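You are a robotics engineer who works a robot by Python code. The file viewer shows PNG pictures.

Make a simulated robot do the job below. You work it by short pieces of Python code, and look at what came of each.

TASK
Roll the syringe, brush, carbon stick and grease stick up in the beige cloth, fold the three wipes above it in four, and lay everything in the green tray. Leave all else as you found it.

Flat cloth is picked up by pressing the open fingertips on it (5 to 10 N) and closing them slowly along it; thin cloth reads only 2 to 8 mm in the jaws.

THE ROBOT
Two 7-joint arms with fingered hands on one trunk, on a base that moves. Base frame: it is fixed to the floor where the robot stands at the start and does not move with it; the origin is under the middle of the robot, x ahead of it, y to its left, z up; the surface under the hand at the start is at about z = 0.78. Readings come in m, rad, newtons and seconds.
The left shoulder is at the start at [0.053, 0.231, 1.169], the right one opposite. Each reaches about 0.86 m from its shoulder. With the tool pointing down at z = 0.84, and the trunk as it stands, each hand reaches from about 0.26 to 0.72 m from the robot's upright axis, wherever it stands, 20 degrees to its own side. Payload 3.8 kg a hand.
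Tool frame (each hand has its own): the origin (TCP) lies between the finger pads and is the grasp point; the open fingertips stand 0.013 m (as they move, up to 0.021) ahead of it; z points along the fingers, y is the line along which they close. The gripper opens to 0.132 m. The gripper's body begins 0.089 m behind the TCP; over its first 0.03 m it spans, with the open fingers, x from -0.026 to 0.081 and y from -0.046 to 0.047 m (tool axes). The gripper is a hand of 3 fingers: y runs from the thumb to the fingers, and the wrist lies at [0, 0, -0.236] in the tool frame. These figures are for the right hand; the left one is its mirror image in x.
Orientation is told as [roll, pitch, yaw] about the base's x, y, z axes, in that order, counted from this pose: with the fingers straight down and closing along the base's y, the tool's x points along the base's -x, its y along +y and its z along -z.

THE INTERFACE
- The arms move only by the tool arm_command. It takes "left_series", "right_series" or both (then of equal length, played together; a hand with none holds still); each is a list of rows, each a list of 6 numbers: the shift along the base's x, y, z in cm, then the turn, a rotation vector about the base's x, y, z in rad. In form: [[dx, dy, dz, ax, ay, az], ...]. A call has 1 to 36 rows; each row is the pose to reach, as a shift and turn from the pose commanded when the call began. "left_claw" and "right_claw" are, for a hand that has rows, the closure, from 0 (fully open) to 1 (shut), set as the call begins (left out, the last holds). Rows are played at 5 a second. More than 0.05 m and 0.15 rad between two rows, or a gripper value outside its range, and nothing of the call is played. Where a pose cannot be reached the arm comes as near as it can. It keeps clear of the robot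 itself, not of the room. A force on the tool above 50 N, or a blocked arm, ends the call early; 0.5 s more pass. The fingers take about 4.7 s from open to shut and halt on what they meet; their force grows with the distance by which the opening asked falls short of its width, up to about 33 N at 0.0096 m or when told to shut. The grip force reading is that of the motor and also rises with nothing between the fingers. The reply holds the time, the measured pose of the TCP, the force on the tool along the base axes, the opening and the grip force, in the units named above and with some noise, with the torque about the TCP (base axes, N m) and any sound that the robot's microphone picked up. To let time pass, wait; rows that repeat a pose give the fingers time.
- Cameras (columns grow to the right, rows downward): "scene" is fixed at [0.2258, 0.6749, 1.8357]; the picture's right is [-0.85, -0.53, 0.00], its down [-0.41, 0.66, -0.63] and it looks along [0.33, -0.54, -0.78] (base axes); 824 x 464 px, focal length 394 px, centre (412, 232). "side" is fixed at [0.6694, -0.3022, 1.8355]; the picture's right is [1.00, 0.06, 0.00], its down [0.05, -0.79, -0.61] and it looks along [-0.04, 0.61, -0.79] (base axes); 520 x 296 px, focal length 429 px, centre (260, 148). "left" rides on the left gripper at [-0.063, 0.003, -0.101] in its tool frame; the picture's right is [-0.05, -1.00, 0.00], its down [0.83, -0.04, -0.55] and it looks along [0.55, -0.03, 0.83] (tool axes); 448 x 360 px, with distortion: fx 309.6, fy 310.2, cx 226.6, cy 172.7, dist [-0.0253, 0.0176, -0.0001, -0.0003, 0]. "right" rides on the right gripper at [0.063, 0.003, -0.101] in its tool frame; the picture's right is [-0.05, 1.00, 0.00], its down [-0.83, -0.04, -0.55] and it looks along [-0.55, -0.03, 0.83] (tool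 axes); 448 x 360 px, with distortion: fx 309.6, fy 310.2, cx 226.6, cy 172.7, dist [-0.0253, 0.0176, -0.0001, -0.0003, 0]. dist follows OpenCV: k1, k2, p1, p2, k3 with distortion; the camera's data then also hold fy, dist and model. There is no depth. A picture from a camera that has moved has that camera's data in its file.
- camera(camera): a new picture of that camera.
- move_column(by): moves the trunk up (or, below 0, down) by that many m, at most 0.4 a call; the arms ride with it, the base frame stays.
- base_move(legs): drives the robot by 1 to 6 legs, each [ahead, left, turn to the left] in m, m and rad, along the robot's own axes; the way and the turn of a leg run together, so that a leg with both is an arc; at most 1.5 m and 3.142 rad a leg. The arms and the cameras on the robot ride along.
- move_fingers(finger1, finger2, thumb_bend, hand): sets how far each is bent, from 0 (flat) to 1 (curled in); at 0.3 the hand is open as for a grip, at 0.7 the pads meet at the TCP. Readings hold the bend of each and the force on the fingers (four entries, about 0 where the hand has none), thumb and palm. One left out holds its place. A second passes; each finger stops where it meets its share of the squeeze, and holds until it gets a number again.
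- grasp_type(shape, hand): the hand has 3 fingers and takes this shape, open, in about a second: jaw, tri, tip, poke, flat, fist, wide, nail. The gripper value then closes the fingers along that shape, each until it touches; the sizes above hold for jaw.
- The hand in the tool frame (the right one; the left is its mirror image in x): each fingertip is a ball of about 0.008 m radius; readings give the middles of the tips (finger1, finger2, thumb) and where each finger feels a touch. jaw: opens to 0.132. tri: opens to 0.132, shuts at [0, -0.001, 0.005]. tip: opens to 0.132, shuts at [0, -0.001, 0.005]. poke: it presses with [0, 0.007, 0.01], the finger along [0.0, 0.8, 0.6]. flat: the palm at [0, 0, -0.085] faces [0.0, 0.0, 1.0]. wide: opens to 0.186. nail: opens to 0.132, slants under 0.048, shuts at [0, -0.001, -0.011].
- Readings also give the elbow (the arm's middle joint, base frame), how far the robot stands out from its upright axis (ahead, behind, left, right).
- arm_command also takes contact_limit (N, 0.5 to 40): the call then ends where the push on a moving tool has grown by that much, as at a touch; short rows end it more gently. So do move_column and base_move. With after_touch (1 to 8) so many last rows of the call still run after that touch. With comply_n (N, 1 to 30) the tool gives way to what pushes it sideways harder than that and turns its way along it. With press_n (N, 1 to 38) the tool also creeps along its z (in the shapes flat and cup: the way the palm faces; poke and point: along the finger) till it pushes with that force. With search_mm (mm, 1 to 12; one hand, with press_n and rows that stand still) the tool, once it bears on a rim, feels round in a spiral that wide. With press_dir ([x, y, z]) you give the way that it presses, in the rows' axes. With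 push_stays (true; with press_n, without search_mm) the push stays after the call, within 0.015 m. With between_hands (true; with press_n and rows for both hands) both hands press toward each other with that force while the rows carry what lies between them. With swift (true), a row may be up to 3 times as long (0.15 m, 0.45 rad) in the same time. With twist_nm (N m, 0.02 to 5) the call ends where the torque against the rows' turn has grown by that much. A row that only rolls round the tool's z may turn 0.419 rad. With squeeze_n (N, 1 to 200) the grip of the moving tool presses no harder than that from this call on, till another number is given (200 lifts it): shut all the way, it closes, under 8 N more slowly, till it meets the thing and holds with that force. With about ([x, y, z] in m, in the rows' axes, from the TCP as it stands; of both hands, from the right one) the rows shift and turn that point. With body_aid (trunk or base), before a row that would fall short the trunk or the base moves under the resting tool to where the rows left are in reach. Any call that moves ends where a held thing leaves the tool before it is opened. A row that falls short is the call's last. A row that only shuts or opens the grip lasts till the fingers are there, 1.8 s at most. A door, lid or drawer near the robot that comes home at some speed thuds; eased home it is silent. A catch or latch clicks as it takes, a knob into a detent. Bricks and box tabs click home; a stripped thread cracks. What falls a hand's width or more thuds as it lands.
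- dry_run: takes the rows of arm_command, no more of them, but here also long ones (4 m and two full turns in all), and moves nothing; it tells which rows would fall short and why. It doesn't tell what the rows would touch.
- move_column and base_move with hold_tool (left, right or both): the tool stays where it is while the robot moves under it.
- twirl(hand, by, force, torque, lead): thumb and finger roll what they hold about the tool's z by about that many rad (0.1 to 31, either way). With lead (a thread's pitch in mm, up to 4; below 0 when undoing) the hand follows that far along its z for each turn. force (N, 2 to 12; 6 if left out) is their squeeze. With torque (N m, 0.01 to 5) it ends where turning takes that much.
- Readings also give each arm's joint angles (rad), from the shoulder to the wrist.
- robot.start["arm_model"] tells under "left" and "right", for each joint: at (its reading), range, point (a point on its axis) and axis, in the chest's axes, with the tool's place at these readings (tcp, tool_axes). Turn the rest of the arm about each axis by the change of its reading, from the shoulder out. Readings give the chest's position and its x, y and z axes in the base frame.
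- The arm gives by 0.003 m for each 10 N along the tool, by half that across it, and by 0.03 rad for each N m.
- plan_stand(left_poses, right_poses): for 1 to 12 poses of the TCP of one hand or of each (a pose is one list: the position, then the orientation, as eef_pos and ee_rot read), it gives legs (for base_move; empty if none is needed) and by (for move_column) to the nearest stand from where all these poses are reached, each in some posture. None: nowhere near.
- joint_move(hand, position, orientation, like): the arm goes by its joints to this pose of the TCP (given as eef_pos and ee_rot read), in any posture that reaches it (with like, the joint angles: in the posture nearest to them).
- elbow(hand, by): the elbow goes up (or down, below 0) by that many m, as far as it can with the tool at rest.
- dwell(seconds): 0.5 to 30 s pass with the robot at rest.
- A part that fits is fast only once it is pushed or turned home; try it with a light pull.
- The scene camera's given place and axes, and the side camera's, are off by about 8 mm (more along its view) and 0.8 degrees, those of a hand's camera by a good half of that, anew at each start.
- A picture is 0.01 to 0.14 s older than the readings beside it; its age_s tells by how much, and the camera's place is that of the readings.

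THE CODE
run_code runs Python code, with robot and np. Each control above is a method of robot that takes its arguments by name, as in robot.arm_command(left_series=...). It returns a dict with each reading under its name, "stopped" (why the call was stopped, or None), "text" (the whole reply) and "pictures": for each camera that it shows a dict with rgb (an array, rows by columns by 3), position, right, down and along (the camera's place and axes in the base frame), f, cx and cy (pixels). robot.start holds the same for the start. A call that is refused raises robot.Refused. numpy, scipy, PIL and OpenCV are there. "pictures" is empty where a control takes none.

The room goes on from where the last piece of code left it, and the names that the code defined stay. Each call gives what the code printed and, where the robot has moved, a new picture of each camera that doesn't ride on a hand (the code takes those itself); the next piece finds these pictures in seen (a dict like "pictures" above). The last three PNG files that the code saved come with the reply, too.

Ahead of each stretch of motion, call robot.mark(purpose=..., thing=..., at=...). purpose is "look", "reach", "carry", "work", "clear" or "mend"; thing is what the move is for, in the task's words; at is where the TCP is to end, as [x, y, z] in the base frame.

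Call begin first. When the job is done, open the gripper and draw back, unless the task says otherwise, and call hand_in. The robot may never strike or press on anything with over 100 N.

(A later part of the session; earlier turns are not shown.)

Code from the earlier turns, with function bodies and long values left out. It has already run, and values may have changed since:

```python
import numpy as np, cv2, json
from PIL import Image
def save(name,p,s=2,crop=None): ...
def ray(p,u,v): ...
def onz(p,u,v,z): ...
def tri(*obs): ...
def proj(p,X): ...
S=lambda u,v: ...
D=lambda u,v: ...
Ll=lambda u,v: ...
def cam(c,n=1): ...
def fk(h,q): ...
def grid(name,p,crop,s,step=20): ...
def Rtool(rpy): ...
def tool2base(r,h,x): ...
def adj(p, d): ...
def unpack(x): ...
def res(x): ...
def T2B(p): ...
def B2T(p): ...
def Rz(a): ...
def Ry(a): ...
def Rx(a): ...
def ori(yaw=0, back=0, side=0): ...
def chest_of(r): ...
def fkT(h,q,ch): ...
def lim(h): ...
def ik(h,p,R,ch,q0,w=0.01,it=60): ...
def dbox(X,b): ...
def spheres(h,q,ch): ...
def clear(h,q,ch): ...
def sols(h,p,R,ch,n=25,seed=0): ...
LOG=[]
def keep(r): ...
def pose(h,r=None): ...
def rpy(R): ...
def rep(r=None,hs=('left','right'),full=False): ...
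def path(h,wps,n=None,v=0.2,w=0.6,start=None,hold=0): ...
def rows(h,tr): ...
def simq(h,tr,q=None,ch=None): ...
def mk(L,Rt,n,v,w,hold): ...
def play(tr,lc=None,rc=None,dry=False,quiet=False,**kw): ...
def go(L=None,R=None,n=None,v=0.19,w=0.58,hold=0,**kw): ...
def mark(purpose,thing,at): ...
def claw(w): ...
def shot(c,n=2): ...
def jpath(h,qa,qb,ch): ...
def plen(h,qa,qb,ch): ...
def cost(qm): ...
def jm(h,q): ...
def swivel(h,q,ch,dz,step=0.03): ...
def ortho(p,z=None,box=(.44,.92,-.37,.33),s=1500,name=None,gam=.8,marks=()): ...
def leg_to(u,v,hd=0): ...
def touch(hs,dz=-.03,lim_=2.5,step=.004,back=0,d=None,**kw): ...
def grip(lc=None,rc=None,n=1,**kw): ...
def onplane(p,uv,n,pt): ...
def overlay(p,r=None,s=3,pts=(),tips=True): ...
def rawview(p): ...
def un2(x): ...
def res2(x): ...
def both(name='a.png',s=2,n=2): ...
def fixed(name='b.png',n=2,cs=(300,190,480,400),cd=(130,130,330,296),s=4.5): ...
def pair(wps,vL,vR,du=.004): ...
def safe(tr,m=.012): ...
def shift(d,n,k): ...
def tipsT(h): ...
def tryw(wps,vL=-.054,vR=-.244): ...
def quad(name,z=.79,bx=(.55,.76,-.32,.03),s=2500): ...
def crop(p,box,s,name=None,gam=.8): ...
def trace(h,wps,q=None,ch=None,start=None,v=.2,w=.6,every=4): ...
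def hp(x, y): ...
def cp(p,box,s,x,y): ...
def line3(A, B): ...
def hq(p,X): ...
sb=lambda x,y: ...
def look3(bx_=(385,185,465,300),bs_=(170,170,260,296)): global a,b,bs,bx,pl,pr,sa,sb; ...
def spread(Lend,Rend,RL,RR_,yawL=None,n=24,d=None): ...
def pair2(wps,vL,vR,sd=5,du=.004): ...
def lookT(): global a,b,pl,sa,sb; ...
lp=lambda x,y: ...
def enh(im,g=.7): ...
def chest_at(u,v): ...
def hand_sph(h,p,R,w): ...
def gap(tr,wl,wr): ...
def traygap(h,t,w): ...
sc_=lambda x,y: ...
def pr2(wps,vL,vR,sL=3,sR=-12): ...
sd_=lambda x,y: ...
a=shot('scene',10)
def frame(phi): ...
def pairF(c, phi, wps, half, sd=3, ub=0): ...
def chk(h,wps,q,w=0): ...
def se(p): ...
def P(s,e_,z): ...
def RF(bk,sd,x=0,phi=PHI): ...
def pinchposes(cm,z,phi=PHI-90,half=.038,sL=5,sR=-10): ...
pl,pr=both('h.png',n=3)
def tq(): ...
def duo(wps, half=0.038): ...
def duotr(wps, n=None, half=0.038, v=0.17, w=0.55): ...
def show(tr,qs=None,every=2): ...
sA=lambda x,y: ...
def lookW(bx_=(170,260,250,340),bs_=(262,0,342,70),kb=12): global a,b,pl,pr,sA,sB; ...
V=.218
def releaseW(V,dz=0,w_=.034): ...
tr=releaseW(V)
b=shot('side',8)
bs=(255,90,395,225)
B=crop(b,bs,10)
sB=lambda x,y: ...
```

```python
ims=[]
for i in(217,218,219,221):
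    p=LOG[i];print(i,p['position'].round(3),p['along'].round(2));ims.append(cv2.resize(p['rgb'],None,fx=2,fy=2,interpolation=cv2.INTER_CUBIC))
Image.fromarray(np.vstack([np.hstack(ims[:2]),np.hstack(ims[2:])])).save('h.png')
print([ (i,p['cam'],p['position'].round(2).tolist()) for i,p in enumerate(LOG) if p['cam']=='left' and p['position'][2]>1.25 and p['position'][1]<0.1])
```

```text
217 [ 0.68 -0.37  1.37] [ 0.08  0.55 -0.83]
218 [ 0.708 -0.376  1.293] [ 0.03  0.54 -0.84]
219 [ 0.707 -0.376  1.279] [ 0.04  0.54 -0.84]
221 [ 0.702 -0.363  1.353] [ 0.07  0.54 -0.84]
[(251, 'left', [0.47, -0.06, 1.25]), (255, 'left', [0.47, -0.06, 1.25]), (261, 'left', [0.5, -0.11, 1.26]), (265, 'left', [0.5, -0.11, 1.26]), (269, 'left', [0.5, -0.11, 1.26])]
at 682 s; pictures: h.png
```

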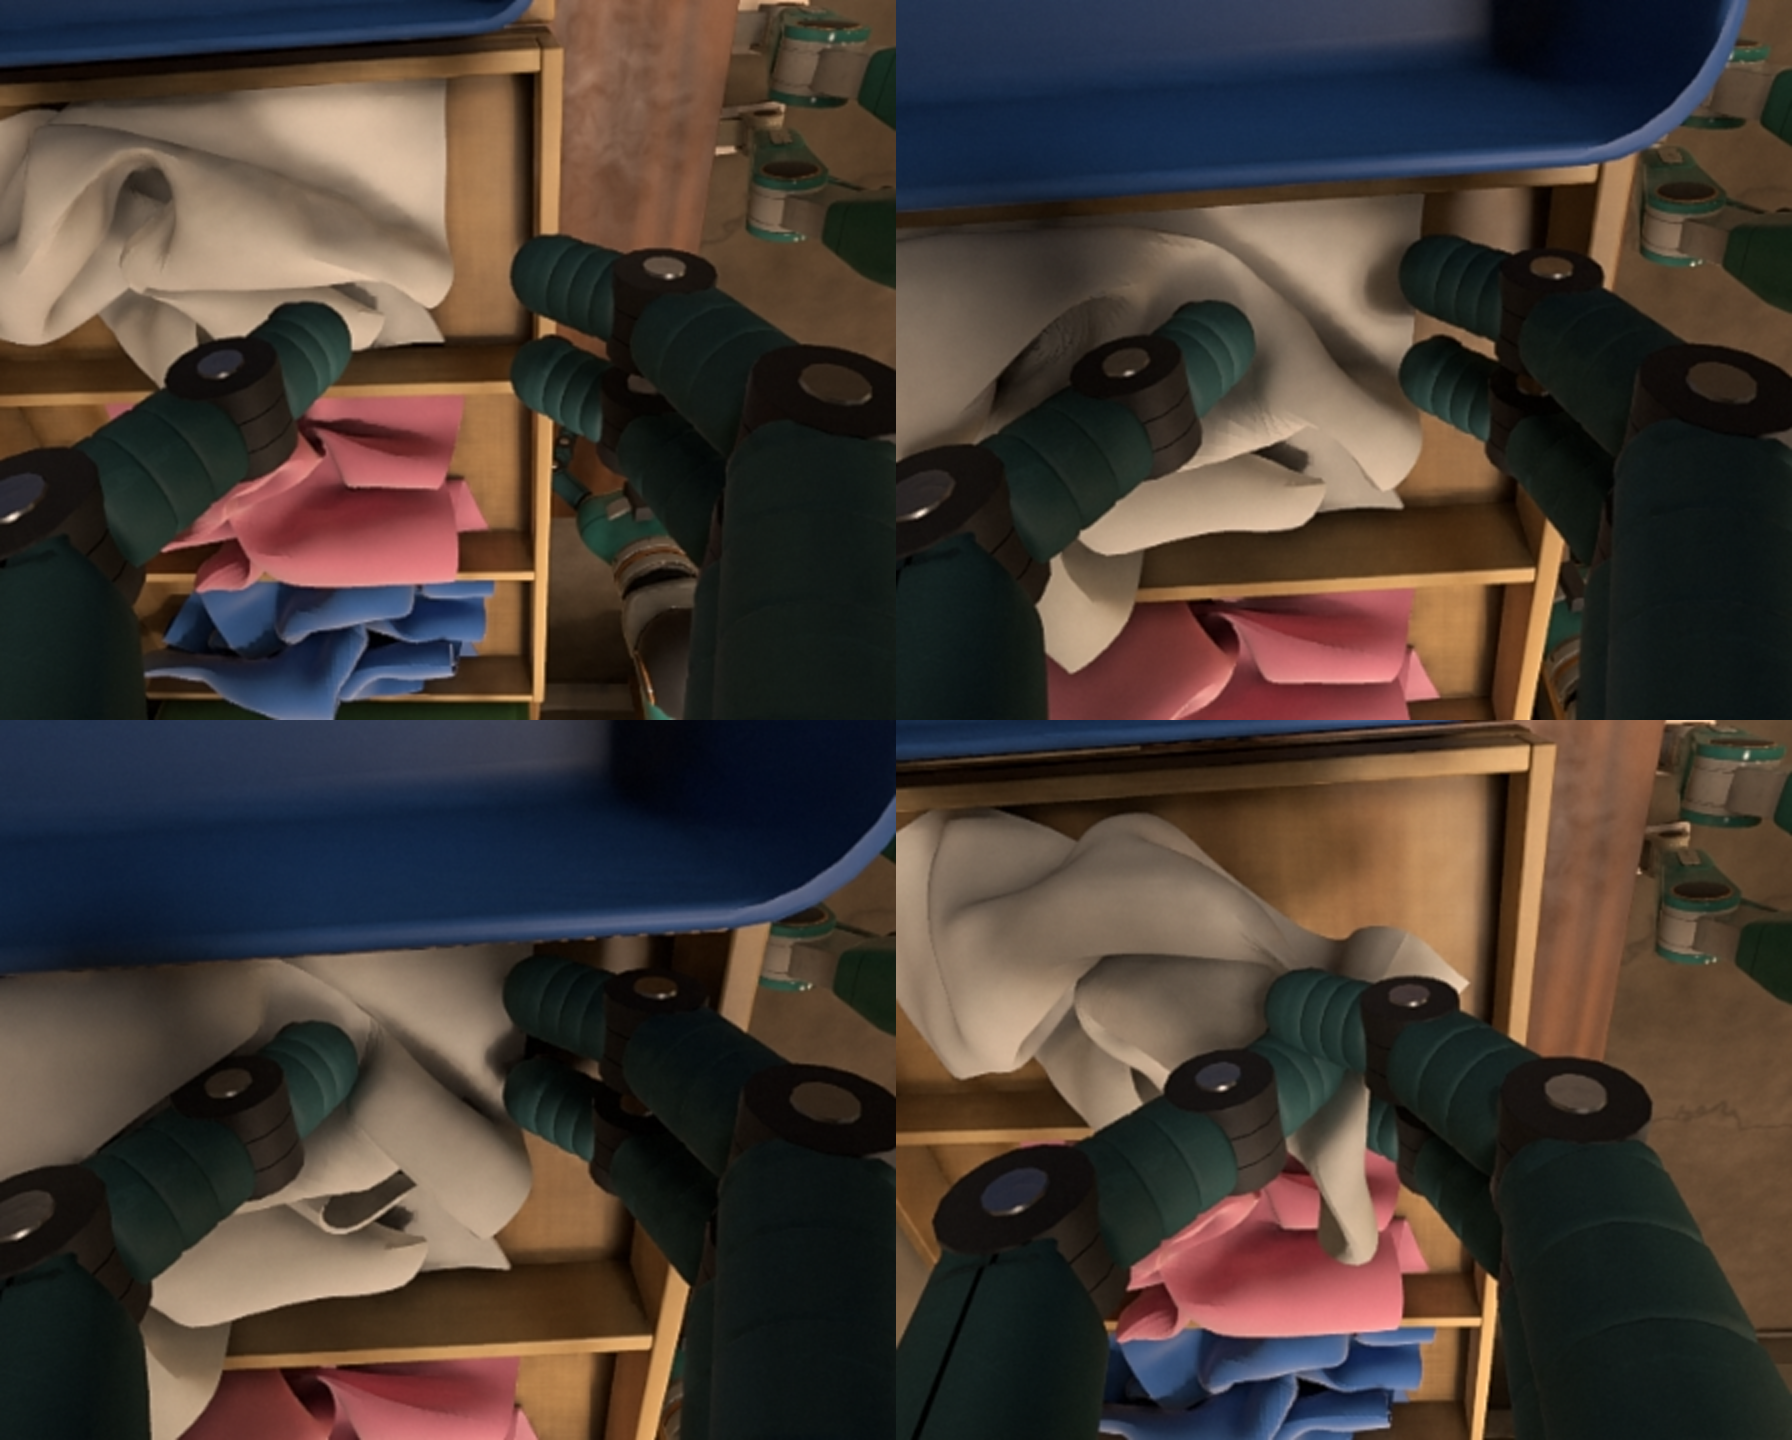

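```python
Rw=[((.70,.06,1.285),ori(90,22,-7)),((.71,-.06,1.27),ori(90,14,-3)),((.712,-.09,1.245),ori(90,8,0))]
Lw=[((.61,.25,1.275),ori(90,16,14)),((.568,.225,1.17),ori(93,6,30)),((.562,.2,1.05),ori(98,0,58)),((.562,.185,.975),ori(100,0,76))]
tr=mk(Lw,Rw,None,.19,.58,0);print(len(tr['left']),gap(tr,.034,.034),traygap('left',tr['left'],.034),traygap('right',tr['right'],.034));show(tr,every=3)
```

```text
17 (np.float64(0.037), 0) 0.033 0.038
left 0 [0.701 0.262 1.28 ] [ 2.4   1.11 -1.13  1.61  1.85 -1.74 -1.97] [0.5  0.53 1.34] (0.114, 'tray') 0.0002
left 3 [0.615 0.251 1.276] [ 2.42  1.18 -1.06  1.77  2.08 -1.76 -1.78] [0.49 0.55 1.34] (0.134, 'tray') 0.0
left 6 [0.571 0.23  1.193] [ 2.18  1.35 -1.    2.1   2.2  -1.4  -1.65] [0.48 0.61 1.29] (0.085, 'tray') 0.0
left 9 [0.564 0.213 1.112] [ 1.84  1.5  -1.    2.32  2.18 -0.95 -1.77] [0.45 0.65 1.24] (0.054, 'shelf') 0.0
left 12 [0.562 0.198 1.042] [ 1.45  1.53 -1.03  2.39  2.25 -0.55 -2.12] [0.43 0.67 1.18] (0.053, 'shelf') 0.0001
left 15 [0.562 0.186 0.98 ] [ 0.98  1.36 -0.91  2.32  2.45 -0.41 -2.64] [0.42 0.68 1.08] (0.106, 'shelf') 0.0
left worst (0.051, 'shelf')
right 0 [0.71  0.169 1.28 ] [ 2.46  0.74 -1.15  1.37  1.76 -1.74 -1.87] [ 0.53 -0.12  1.35] (0.114, 'tray') 0.0
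right 3 [0.703 0.121 1.284] [ 2.44  0.86 -1.12  1.45  1.8  -1.78 -1.9 ] [ 0.53 -0.16  1.35] (0.119, 'tray') 0.0
right 6 [0.7   0.065 1.285] [ 2.41  0.99 -1.1   1.51  1.83 -1.83 -1.97] [ 0.52 -0.2   1.34] (0.121, 'tray') 0.0
right 9 [0.703 0.007 1.282] [ 2.37  1.09 -1.1   1.48  1.87 -1.9  -2.09] [ 0.51 -0.23  1.33] (0.121, 'tray') 0.0
right 12 [ 0.709 -0.049  1.273] [ 2.33  1.17 -1.11  1.44  1.87 -1.96 -2.23] [ 0.5  -0.25  1.32] (0.123, 'tray') 0.0
right 15 [ 0.712 -0.087  1.248] [ 2.34  1.21 -1.24  1.39  1.91 -1.99 -2.35] [ 0.49 -0.26  1.32] (0.117, 'tray') 0.0
right worst (0.114, 'tray')
at 682 s; pictures: none, as the robot has not moved
```

```python
Rw=[((.70,.06,1.285),ori(90,22,-8)),((.708,-.05,1.275),ori(90,16,-7)),((.712,-.085,1.25),ori(90,10,-6))]
tr=mk(Lw,Rw,18,.19,.58,0)
if safe(tr):
    mark('reach','blue wipe',(.715,-.09,1.18));play(tr,rc=claw(.03))
lookW((255,150,395,235),(255,90,395,175),7)
```

```text
sim left 18 (array([ 0.94,  1.34, -0.89,  2.31,  2.46, -0.41, -2.68]), array([0.42, 0.68, 1.07]), (0.052, 'shelf'), np.float64(0.0002))
  sim right 18 (array([ 2.26,  1.24, -1.11,  1.41,  1.92, -1.96, -2.32]), array([ 0.49, -0.27,  1.31]), (0.115, 'tray'), np.float64(0.0002))
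t 686.5 stopped None 
  left [0.5622 0.1851 0.9754] z [-0.   -0.97 -0.25] y [-0.99 -0.04  0.16] F [-0.3  0.   0.3] w 0.0345 gf 0.2 ff [0.1, 0.0, 0.0, 0.0, 0.1, 0.0] 
     q [ 0.9   1.31 -0.81  2.3   2.37 -0.45 -2.59] elb [0.42 0.67 1.06] (0.11, 'shelf')
  right [ 0.7114 -0.0854  1.25  ] z [ 0.17  0.11 -0.98] y [-0.99  0.02 -0.17] F [ 0.9 -0.5 -0.3] w 0.0302 gf 0.1 ff [0.1, 0.1, 0.0, 0.0, 0.1, 0.0] 
     q [ 2.36  1.27 -1.28  1.41  2.   -1.89 -2.35] elb [ 0.48 -0.27  1.32] (0.123, 'tray')
  >> left joints allow a turn about the tool's z of: [0.873, -5.934] | right joints allow a turn about the tool's z of: [5.585, -0.698]
at 686 s; pictures: scene, side, h.png, a.png
```

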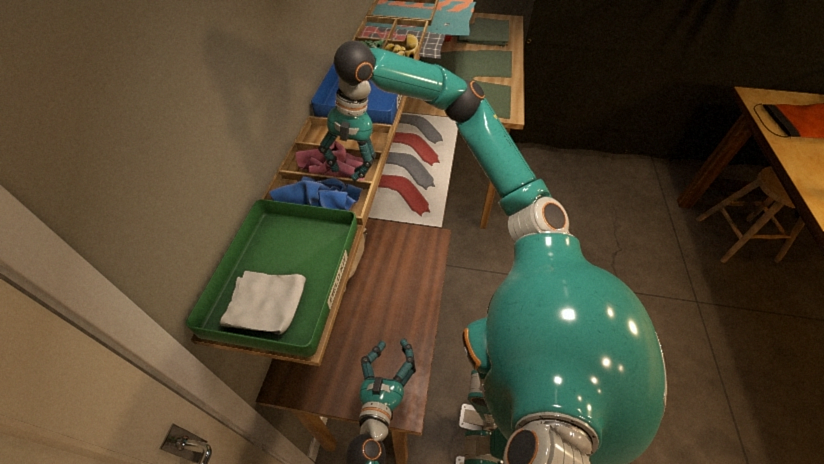

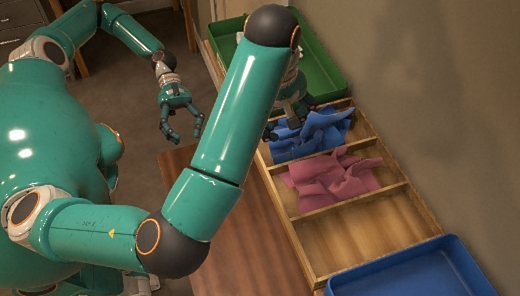

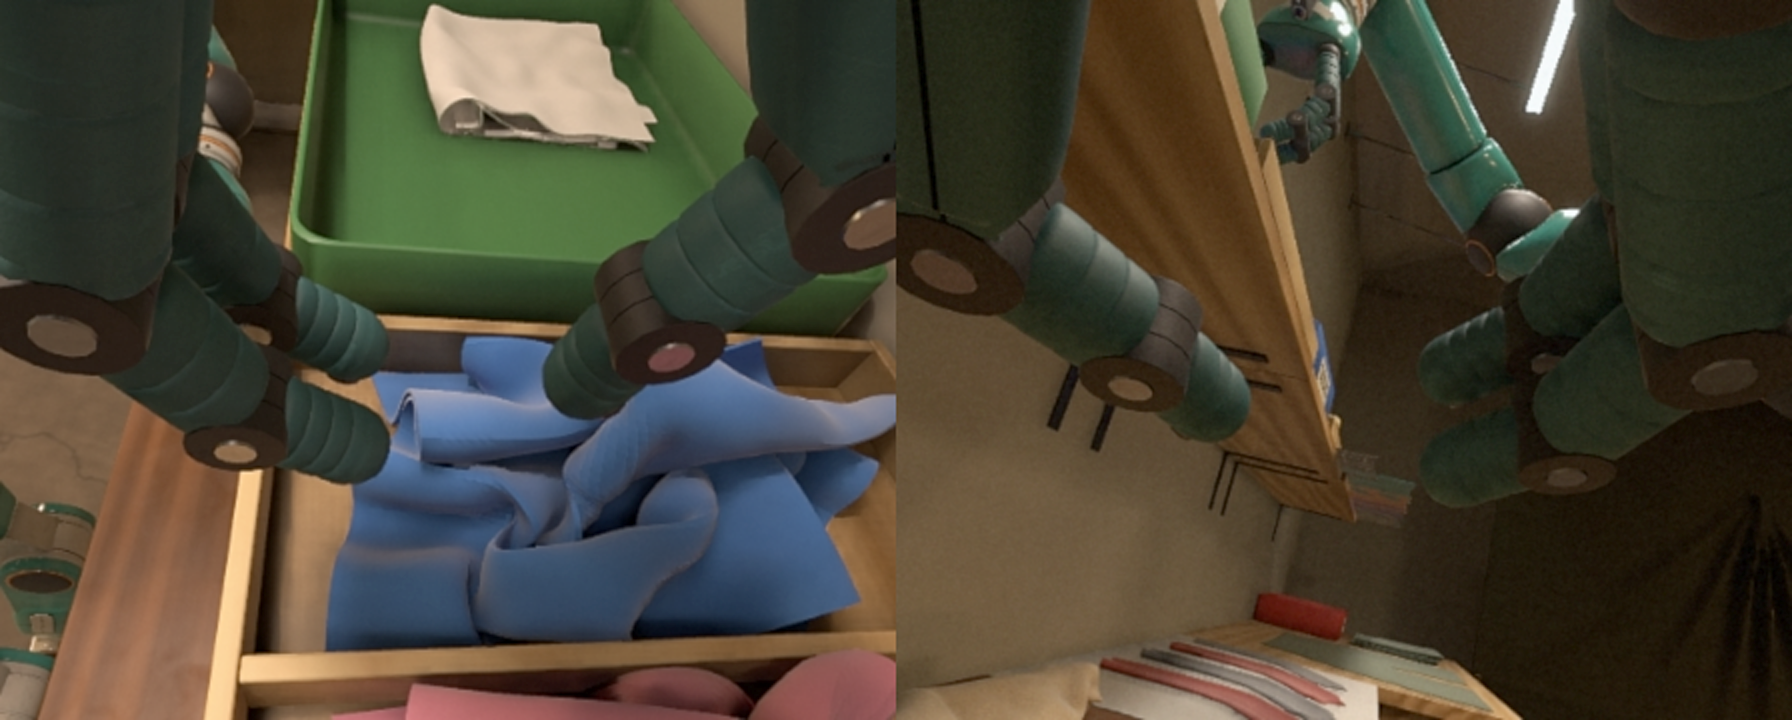

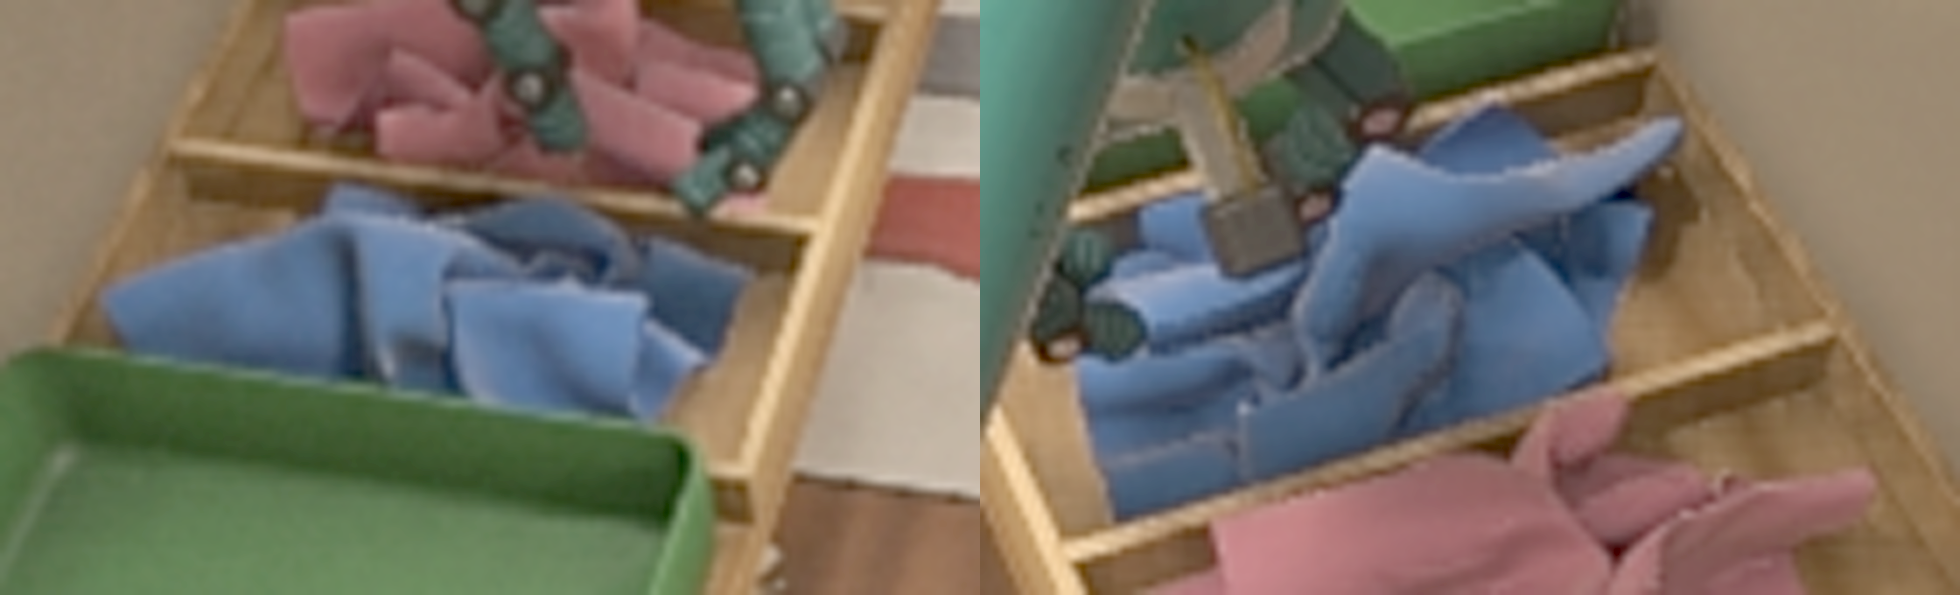

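```python
ims=[ortho(p,z,box=(.655,.80,-.14,.0),s=4500) for p,z in((pr,1.168),(a,1.168),(b,1.168))]
Image.fromarray(np.hstack(ims)).save('a.png')
print('corner',onz(*sA(755,268),1.166),'hump',tri(hp(338,555),sB(1103,468)),'hump2',tri(hp(357,490),sB(1078,378)))
print('div rim',onz(*hp(245,657),1.184),onz(*hp(890,633),1.184),'front rim',onz(*hp(275,470),1.184),onz(*hp(243,650),1.184))
```

```text
corner [ 0.6898 -0.1122  1.166 ] hump (array([ 0.6901, -0.0899,  1.1744]), [0.0013591544177626348, 0.0013591544177625882]) hump2 (array([ 0.6919, -0.0746,  1.1909]), [0.003046175344346093, 0.0030461753443462164])
div rim [ 0.6684 -0.1175  1.184 ] [ 0.8432 -0.1173  1.184 ] front rim [ 0.6708 -0.0677  1.184 ] [ 0.6678 -0.116   1.184 ]
at 686 s; pictures: a.png
```

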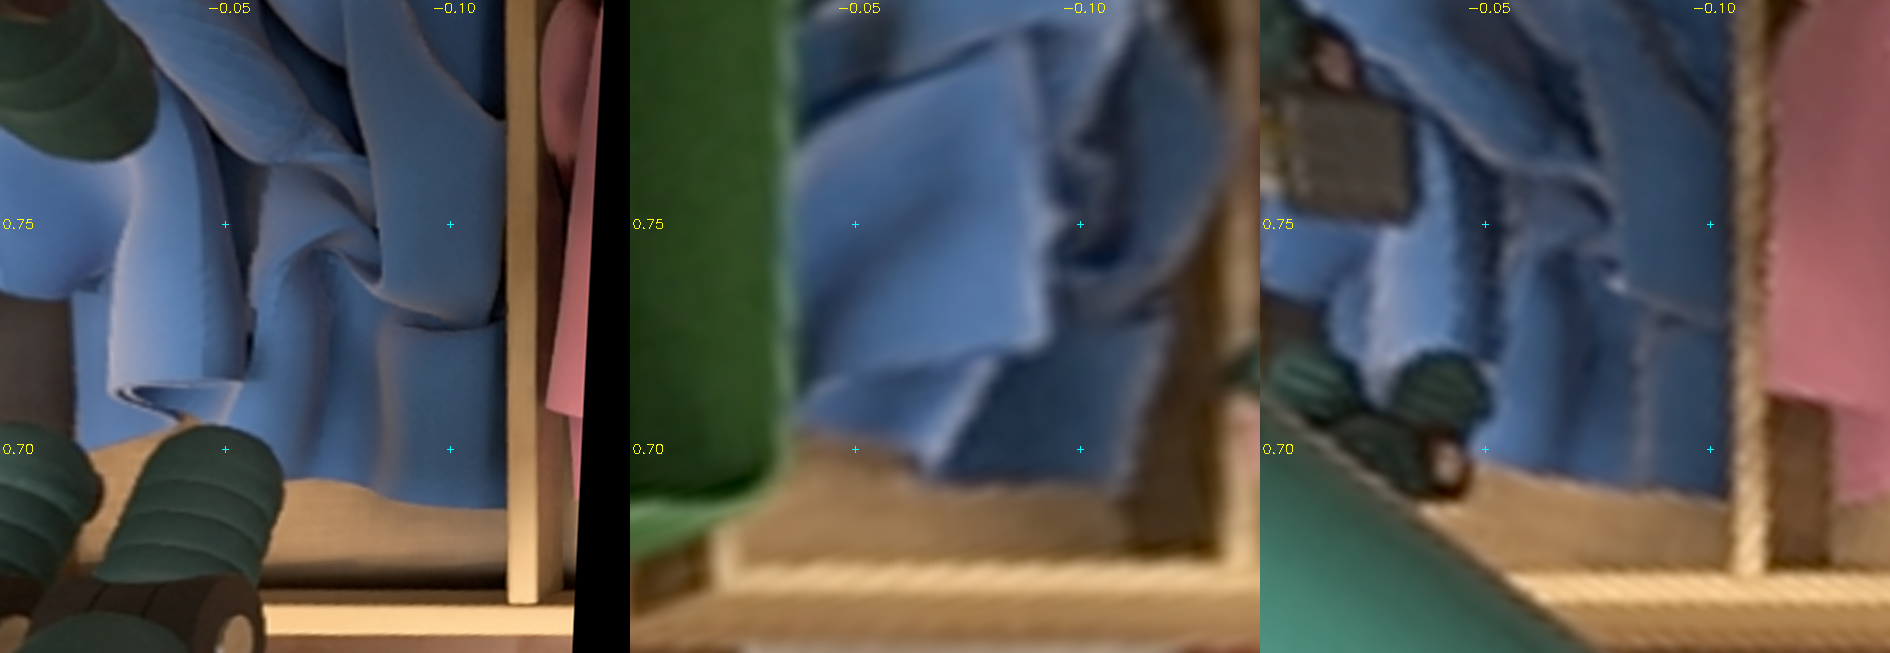

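```python
print(tri(hp(338,555),sA(755,268)))
Rw=[((.7105,-.092,1.205),ori(90,1,-5)),((.7105,-.0925,1.19),ori(90,-1,-4))]
tr=mk(None,Rw,6,.19,.58,0)
if safe(tr):
    mark('reach','blue wipe',(.7105,-.0925,1.179));play(tr,rc=claw(.02))
lookW((285,165,385,235),(255,110,345,175),9)
print([t.round(4) for t in tipsT('right')])
```

```text
(array([ 0.6863, -0.0939,  1.1846]), [0.002781155470231405, 0.0027811554702314007])
  sim right 6 (array([ 2.26,  1.24, -1.34,  1.39,  2.04, -1.93, -2.38]), array([ 0.5 , -0.27,  1.3 ]), (0.066, 'shelf'), np.float64(0.0))
t 688.3 stopped None 
  right [ 0.7106 -0.0919  1.1897] z [-0.02  0.07 -1.  ] y [-1.   -0.    0.02] F [ 0.5 -1.1  0.3] w 0.0191 gf 0.1 ff [0.0, 0.1, 0.0, 0.1, 0.0, 0.0] 
     q [ 2.31  1.24 -1.41  1.4   2.07 -1.9  -2.4 ] elb [ 0.49 -0.27  1.31] (0.066, 'shelf')
  >> right joints allow a turn about the tool's z of: [5.76, -0.524]
[array([ 0.6923, -0.1038,  1.1847]), array([ 0.6926, -0.08  ,  1.1863]), array([ 0.7297, -0.0919,  1.1853])]
at 688 s; pictures: scene, side, h.png, a.png
```

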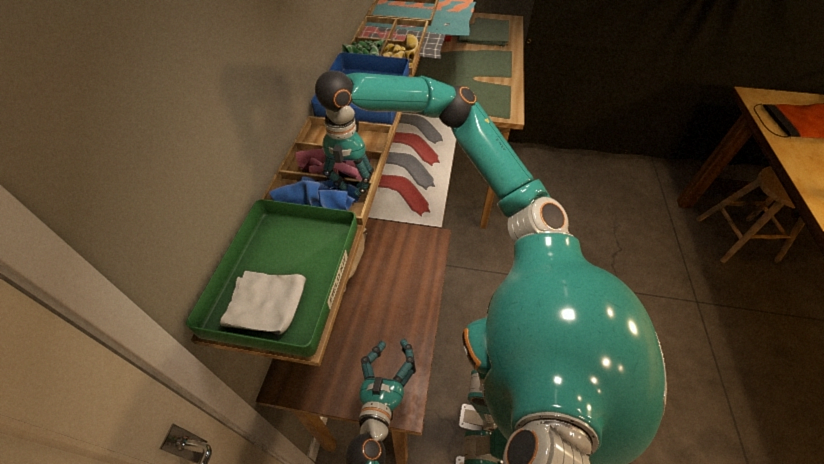

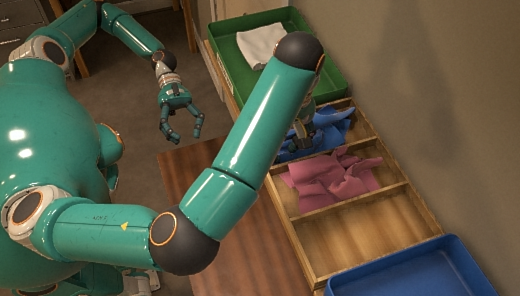

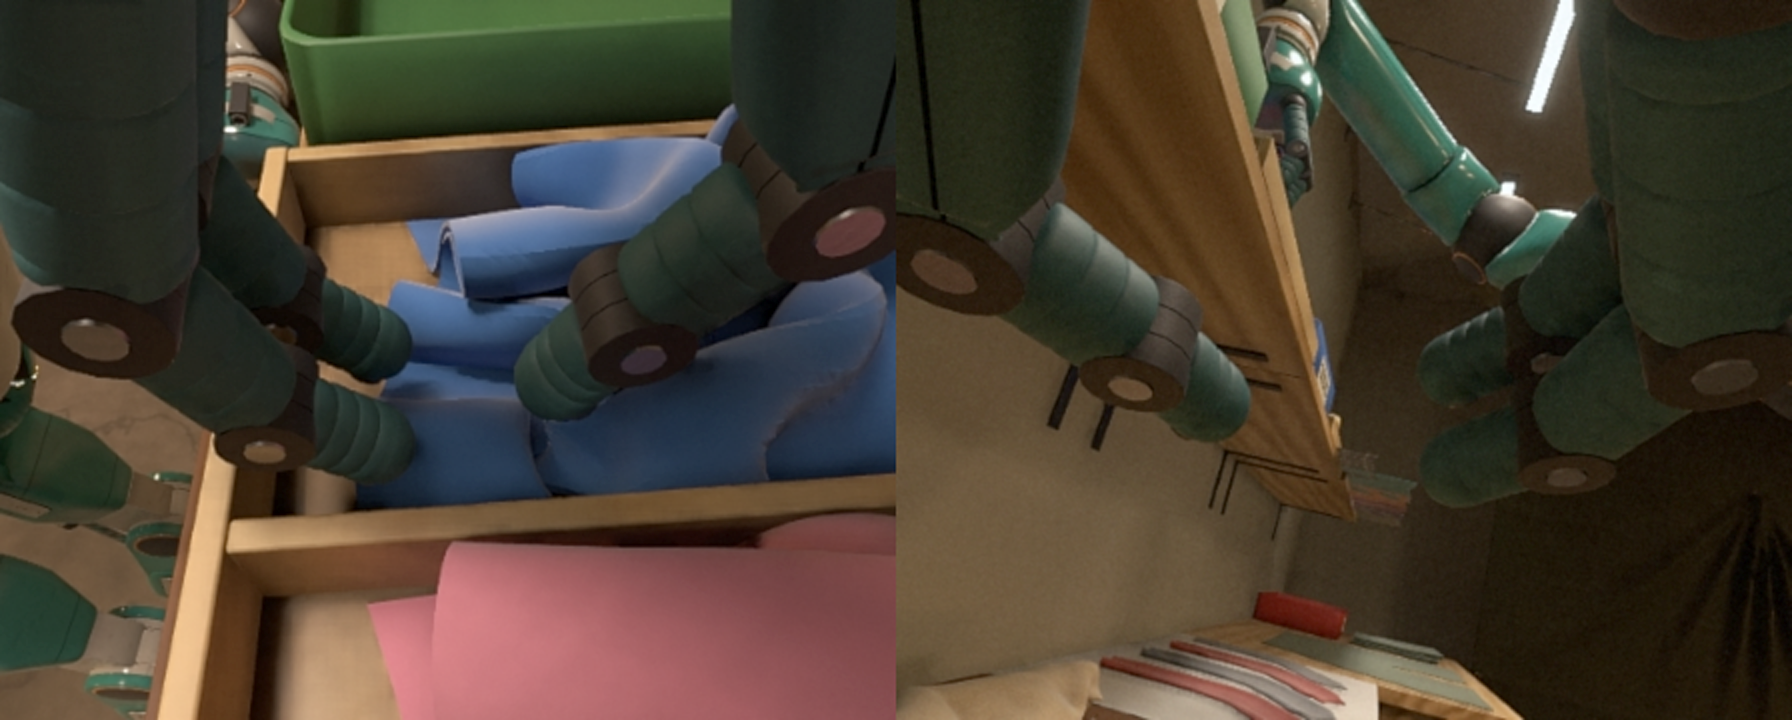

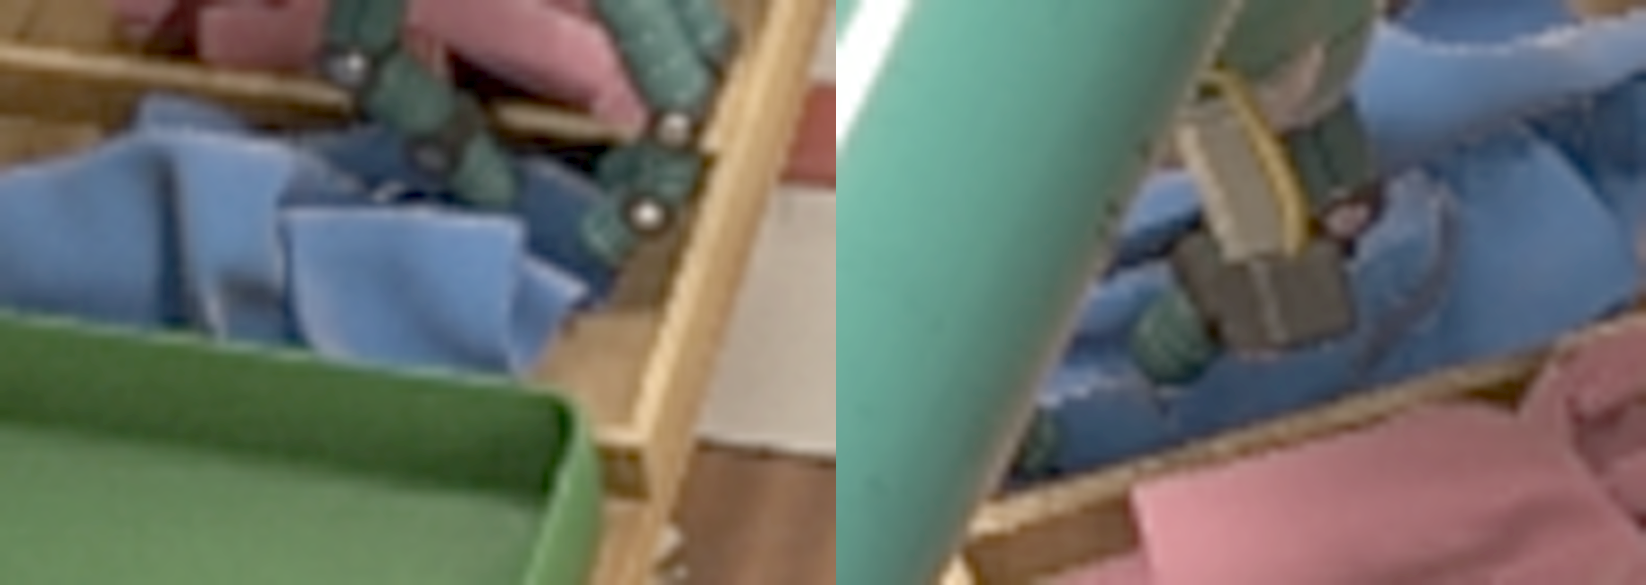

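```python
mark('reach','blue wipe',(.7105,-.0925,1.179))
r=grip(rc=claw(.02),n=7,press_n=6,press_dir=[0,0,-1]);print(B2T(r['right_wrist_torque']).round(2),[t.round(4) for t in tipsT('right')])
Fz=B2T(r['right_force'])[2]
if Fz>4 and pose('right')[0][2]<1.184:
    r=grip(rc=1,n=7,press_n=6,press_dir=[0,0,-1],squeeze_n=20)
pl,pr=both('h.png',n=3)
```

```text
t 689.9 stopped None 
  right [ 0.7103 -0.0918  1.1779] z [-0.01  0.07 -1.  ] y [-1.   -0.    0.01] F [ 1.7 -1.3  5.6] w 0.0194 gf 0.1 ff [0.4, 0.0, 0.0, 0.0, 0.0, 0.0] 
     q [ 2.28  1.26 -1.4   1.44  2.06 -1.87 -2.39] elb [ 0.49 -0.27  1.3 ] (0.053, 'shelf')
  >> right joints allow a turn about the tool's z of: [5.76, -0.698]
[0.11 0.04 0.  ] [array([ 0.6921, -0.1037,  1.1728]), array([ 0.6923, -0.0799,  1.1744]), array([ 0.7282, -0.0914,  1.1737])]
t 692.7 stopped None 
  right [ 0.71   -0.0913  1.1777] z [-0.01  0.07 -1.  ] y [-1.   -0.    0.01] F [ 1.8 -0.9  6.9] w 0.0 gf 19.9 ff [0.0, 0.1, 0.1, 0.0, 0.1, 0.0] 
     q [ 2.28  1.26 -1.4   1.44  2.06 -1.87 -2.39] elb [ 0.49 -0.27  1.3 ] (0.054, 'shelf')
  >> right joints allow a turn about the tool's z of: [5.76, -0.698]
at 693 s; pictures: scene, side, h.png
```

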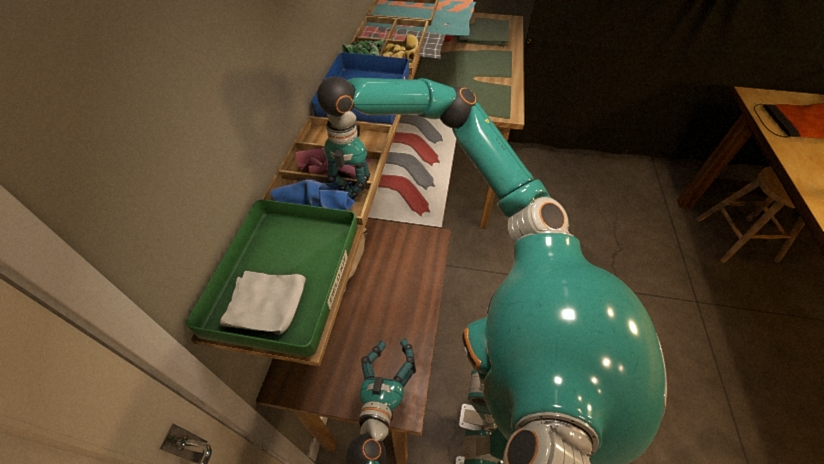

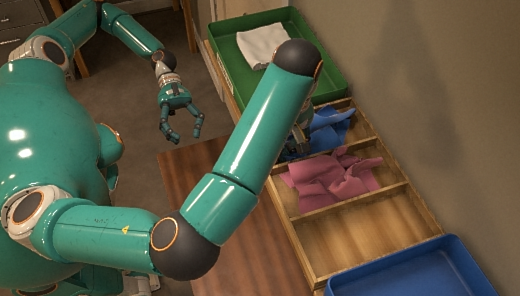

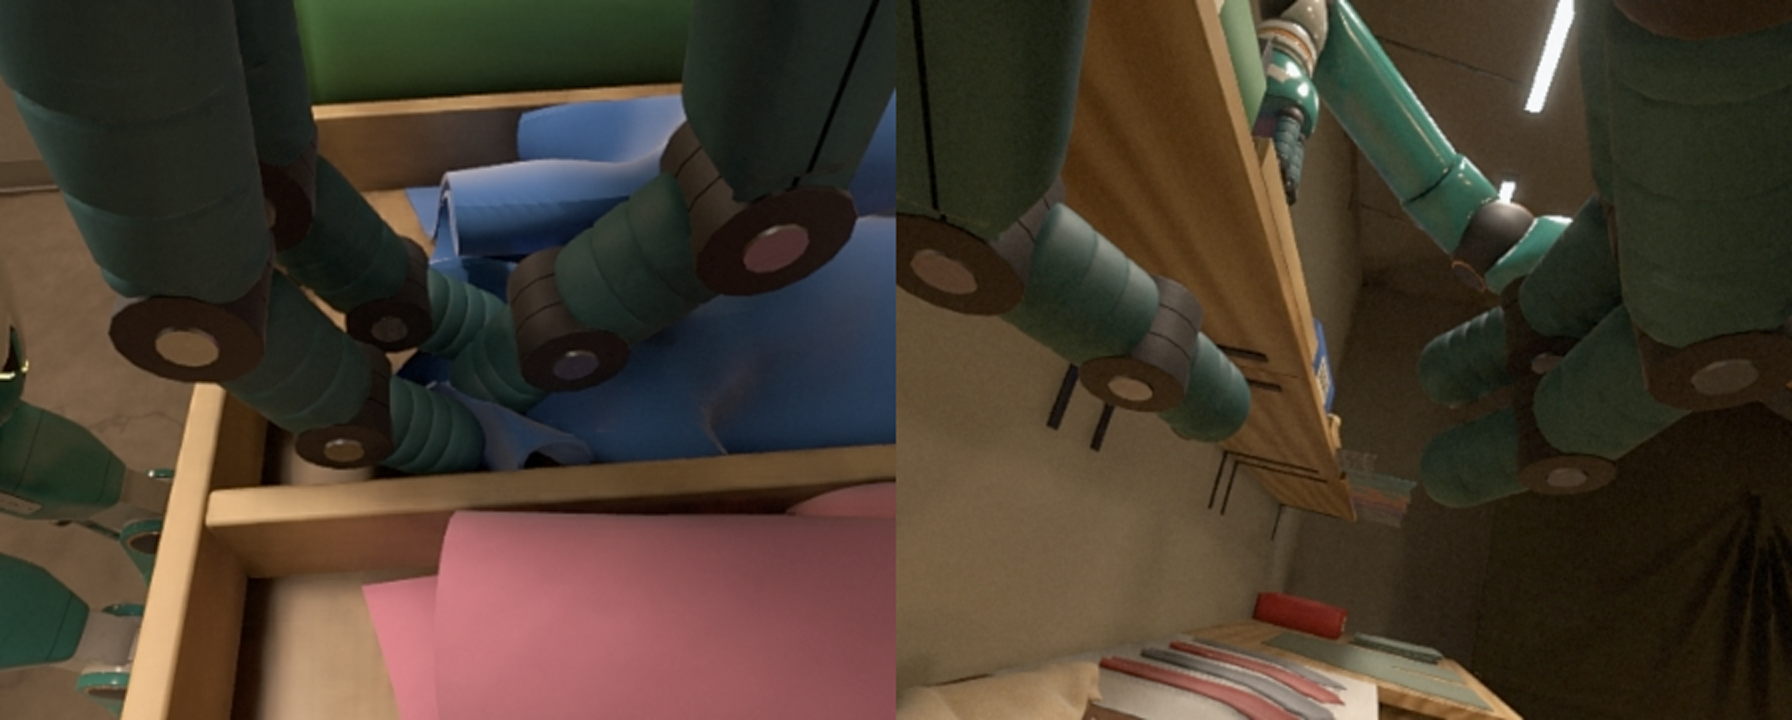

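```python
Rw=[((.711,-.088,1.21),ori(90,4,-5)),((.712,-.075,1.275),ori(90,14,-8))]
tr=mk(None,Rw,7,.19,.58,0)
if safe(tr):
    mark('carry','blue wipe',(.562,.045,1.15));play(tr)
lookW((265,130,395,235),(235,80,375,185),7)
```

```text
sim right 7 (array([ 2.44,  1.27, -1.32,  1.41,  2.  , -1.85, -2.34]), array([ 0.47, -0.27,  1.34]), (0.076, 'shelf'), np.float64(0.0))
t 694.5 stopped None 
  right [ 0.7123 -0.0756  1.2726] z [ 0.24  0.13 -0.96] y [-0.97  0.04 -0.24] F [ 0.8 -0.4 -0.6] w 0.0 gf 20.7 ff [0.0, 0.0, 0.0, 0.1, 0.0, 0.1] 
     q [ 2.43  1.28 -1.31  1.42  2.   -1.85 -2.33] elb [ 0.47 -0.27  1.33] (0.137, 'tray')
  >> right joints allow a turn about the tool's z of: [5.411, -0.698]
at 695 s; pictures: scene, side, h.png, a.png
```

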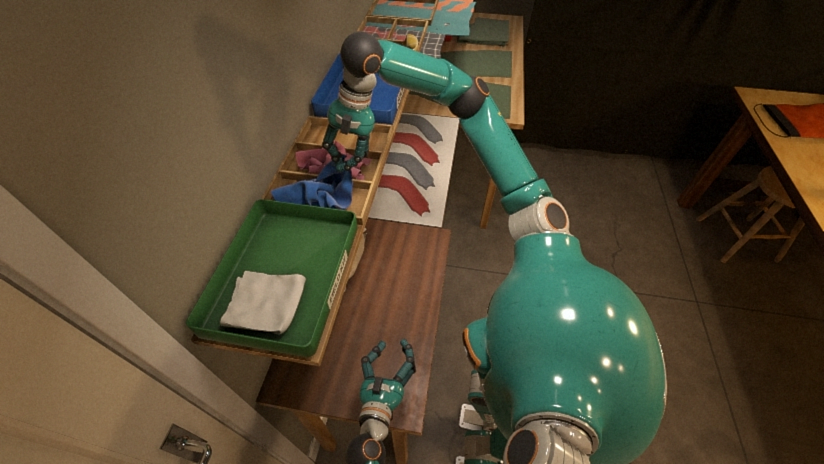

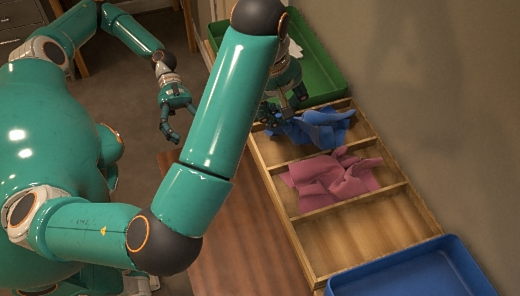

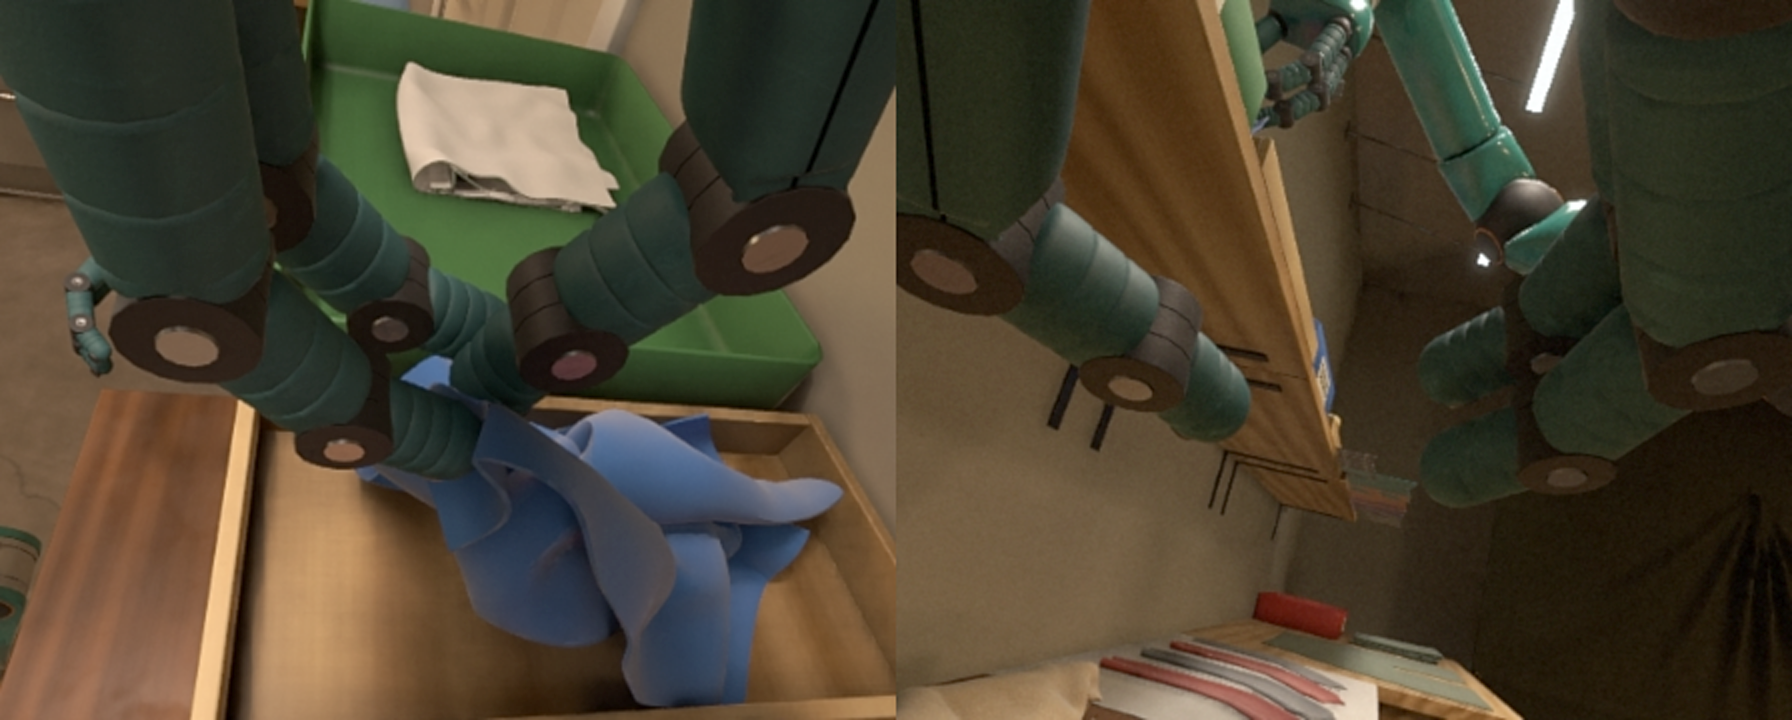

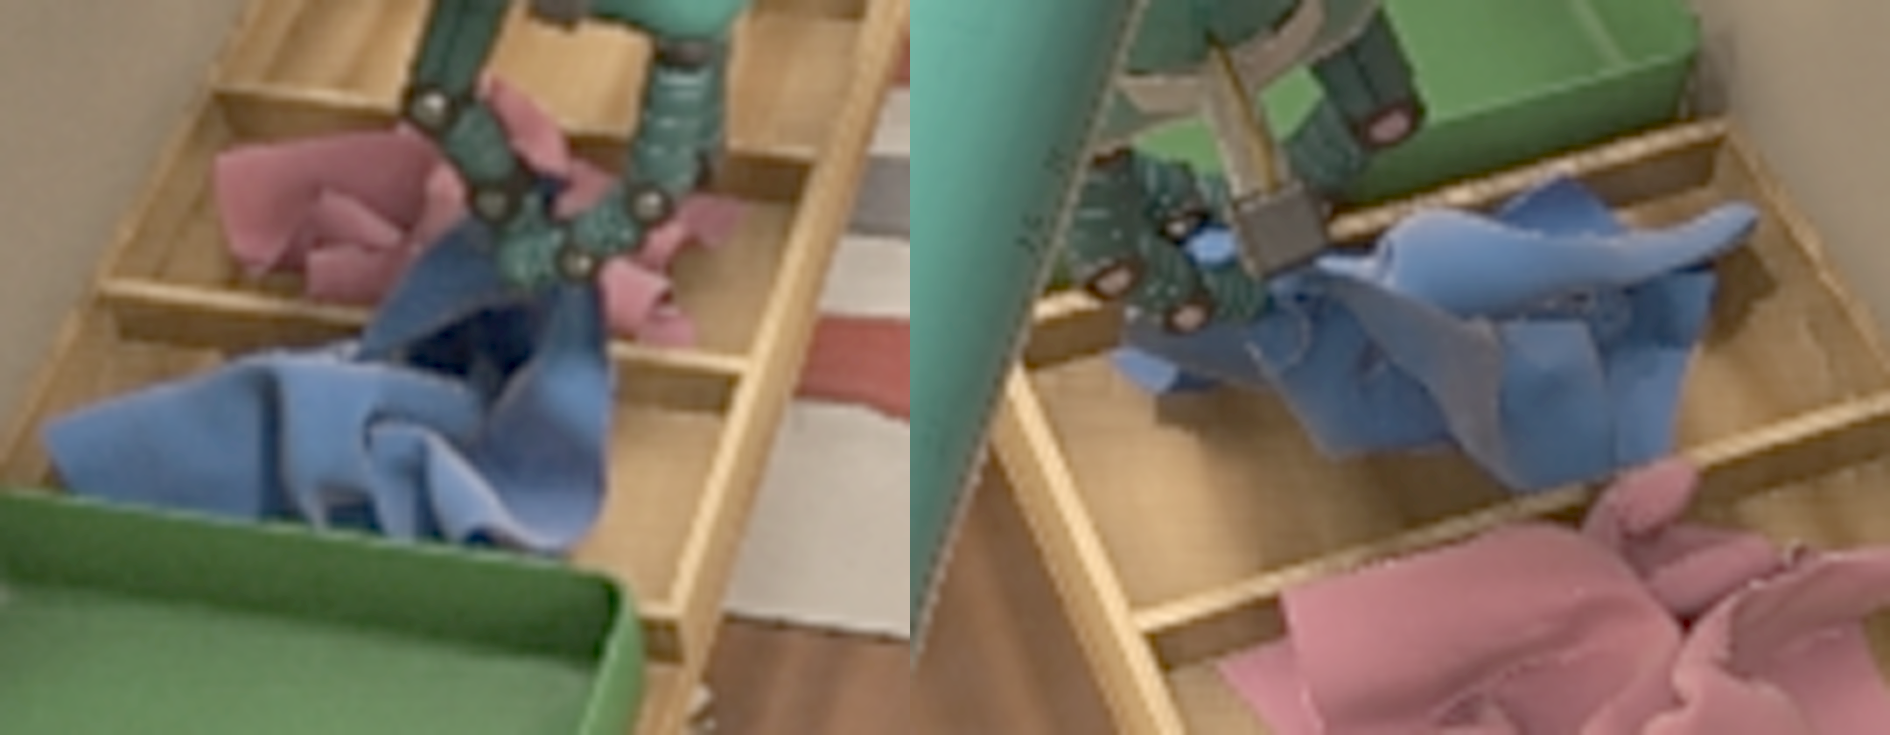

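```python
Rw=[((.705,-.068,1.37),ori(90,26,-10)),((.665,-.058,1.455),ori(90,38,-12)),((.595,-.035,1.465),ori(90,38,-14)),((.562,.005,1.38),ori(90,22,-14)),((.56,.035,1.26),ori(90,7,-10)),((.562,.045,1.17),ori(90,2,-8))]
tr=mk(None,Rw,None,.17,.58,0);print(len(tr['right']),gap(tr,.034,0));show(tr,every=3)
if safe(tr): play(tr)
```

```text
22 (np.float64(0.197), 21)
right 0 [ 0.712 -0.075  1.277] [ 2.44  1.27 -1.31  1.41  1.99 -1.85 -2.33] [ 0.47 -0.27  1.34] (0.141, 'tray') 0.0
right 3 [ 0.708 -0.07   1.346] [ 2.56  1.24 -1.28  1.32  1.94 -1.87 -2.33] [ 0.46 -0.26  1.36] (0.189, 'wall') 0.0
right 6 [ 0.68  -0.062  1.441] [ 2.73  1.2  -1.24  1.22  1.85 -1.9  -2.31] [ 0.43 -0.24  1.39] (0.237, 'wall') 0.0
right 9 [ 0.6   -0.038  1.465] [ 2.85  1.24 -1.18  1.39  1.93 -1.96 -2.09] [ 0.4  -0.25  1.4 ] (0.271, 'shelf') 0.0
right 12 [0.563 0.    1.394] [ 2.77  1.26 -1.16  1.57  2.17 -1.93 -1.89] [ 0.42 -0.26  1.39] (0.256, 'shelf') 0.0
right 15 [0.56  0.027 1.304] [ 2.62  1.26 -1.2   1.76  2.29 -1.82 -1.81] [ 0.44 -0.26  1.37] (0.185, 'tray') 0.0
right 18 [0.561 0.041 1.212] [ 2.48  1.26 -1.26  1.94  2.3  -1.68 -1.78] [ 0.47 -0.27  1.34] (0.107, 'tray') 0.0
right 21 [0.562 0.045 1.17 ] [ 2.41  1.25 -1.29  2.02  2.27 -1.61 -1.76] [ 0.48 -0.27  1.33] (0.078, 'tray') 0.0
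right worst (0.078, 'tray')
  sim right 22 (array([ 2.41,  1.25, -1.29,  2.02,  2.27, -1.61, -1.76]), array([ 0.48, -0.27,  1.33]), (0.078, 'tray'), np.float64(0.0))
t 699.7 stopped None 
  right [0.5619 0.0448 1.17  ] z [ 0.04  0.14 -0.99] y [-1.    0.01 -0.04] F [ 0.8 -0.5 -0.3] w 0.0 gf 19.6 ff [0.1, 0.0, 0.1, 0.1, 0.0, 0.1] 
     q [ 2.43  1.26 -1.31  2.02  2.27 -1.6  -1.76] elb [ 0.47 -0.27  1.33] (0.079, 'tray')
  >> right joints allow a turn about the tool's z of: [5.061, -1.396]
at 700 s; pictures: scene, side
```

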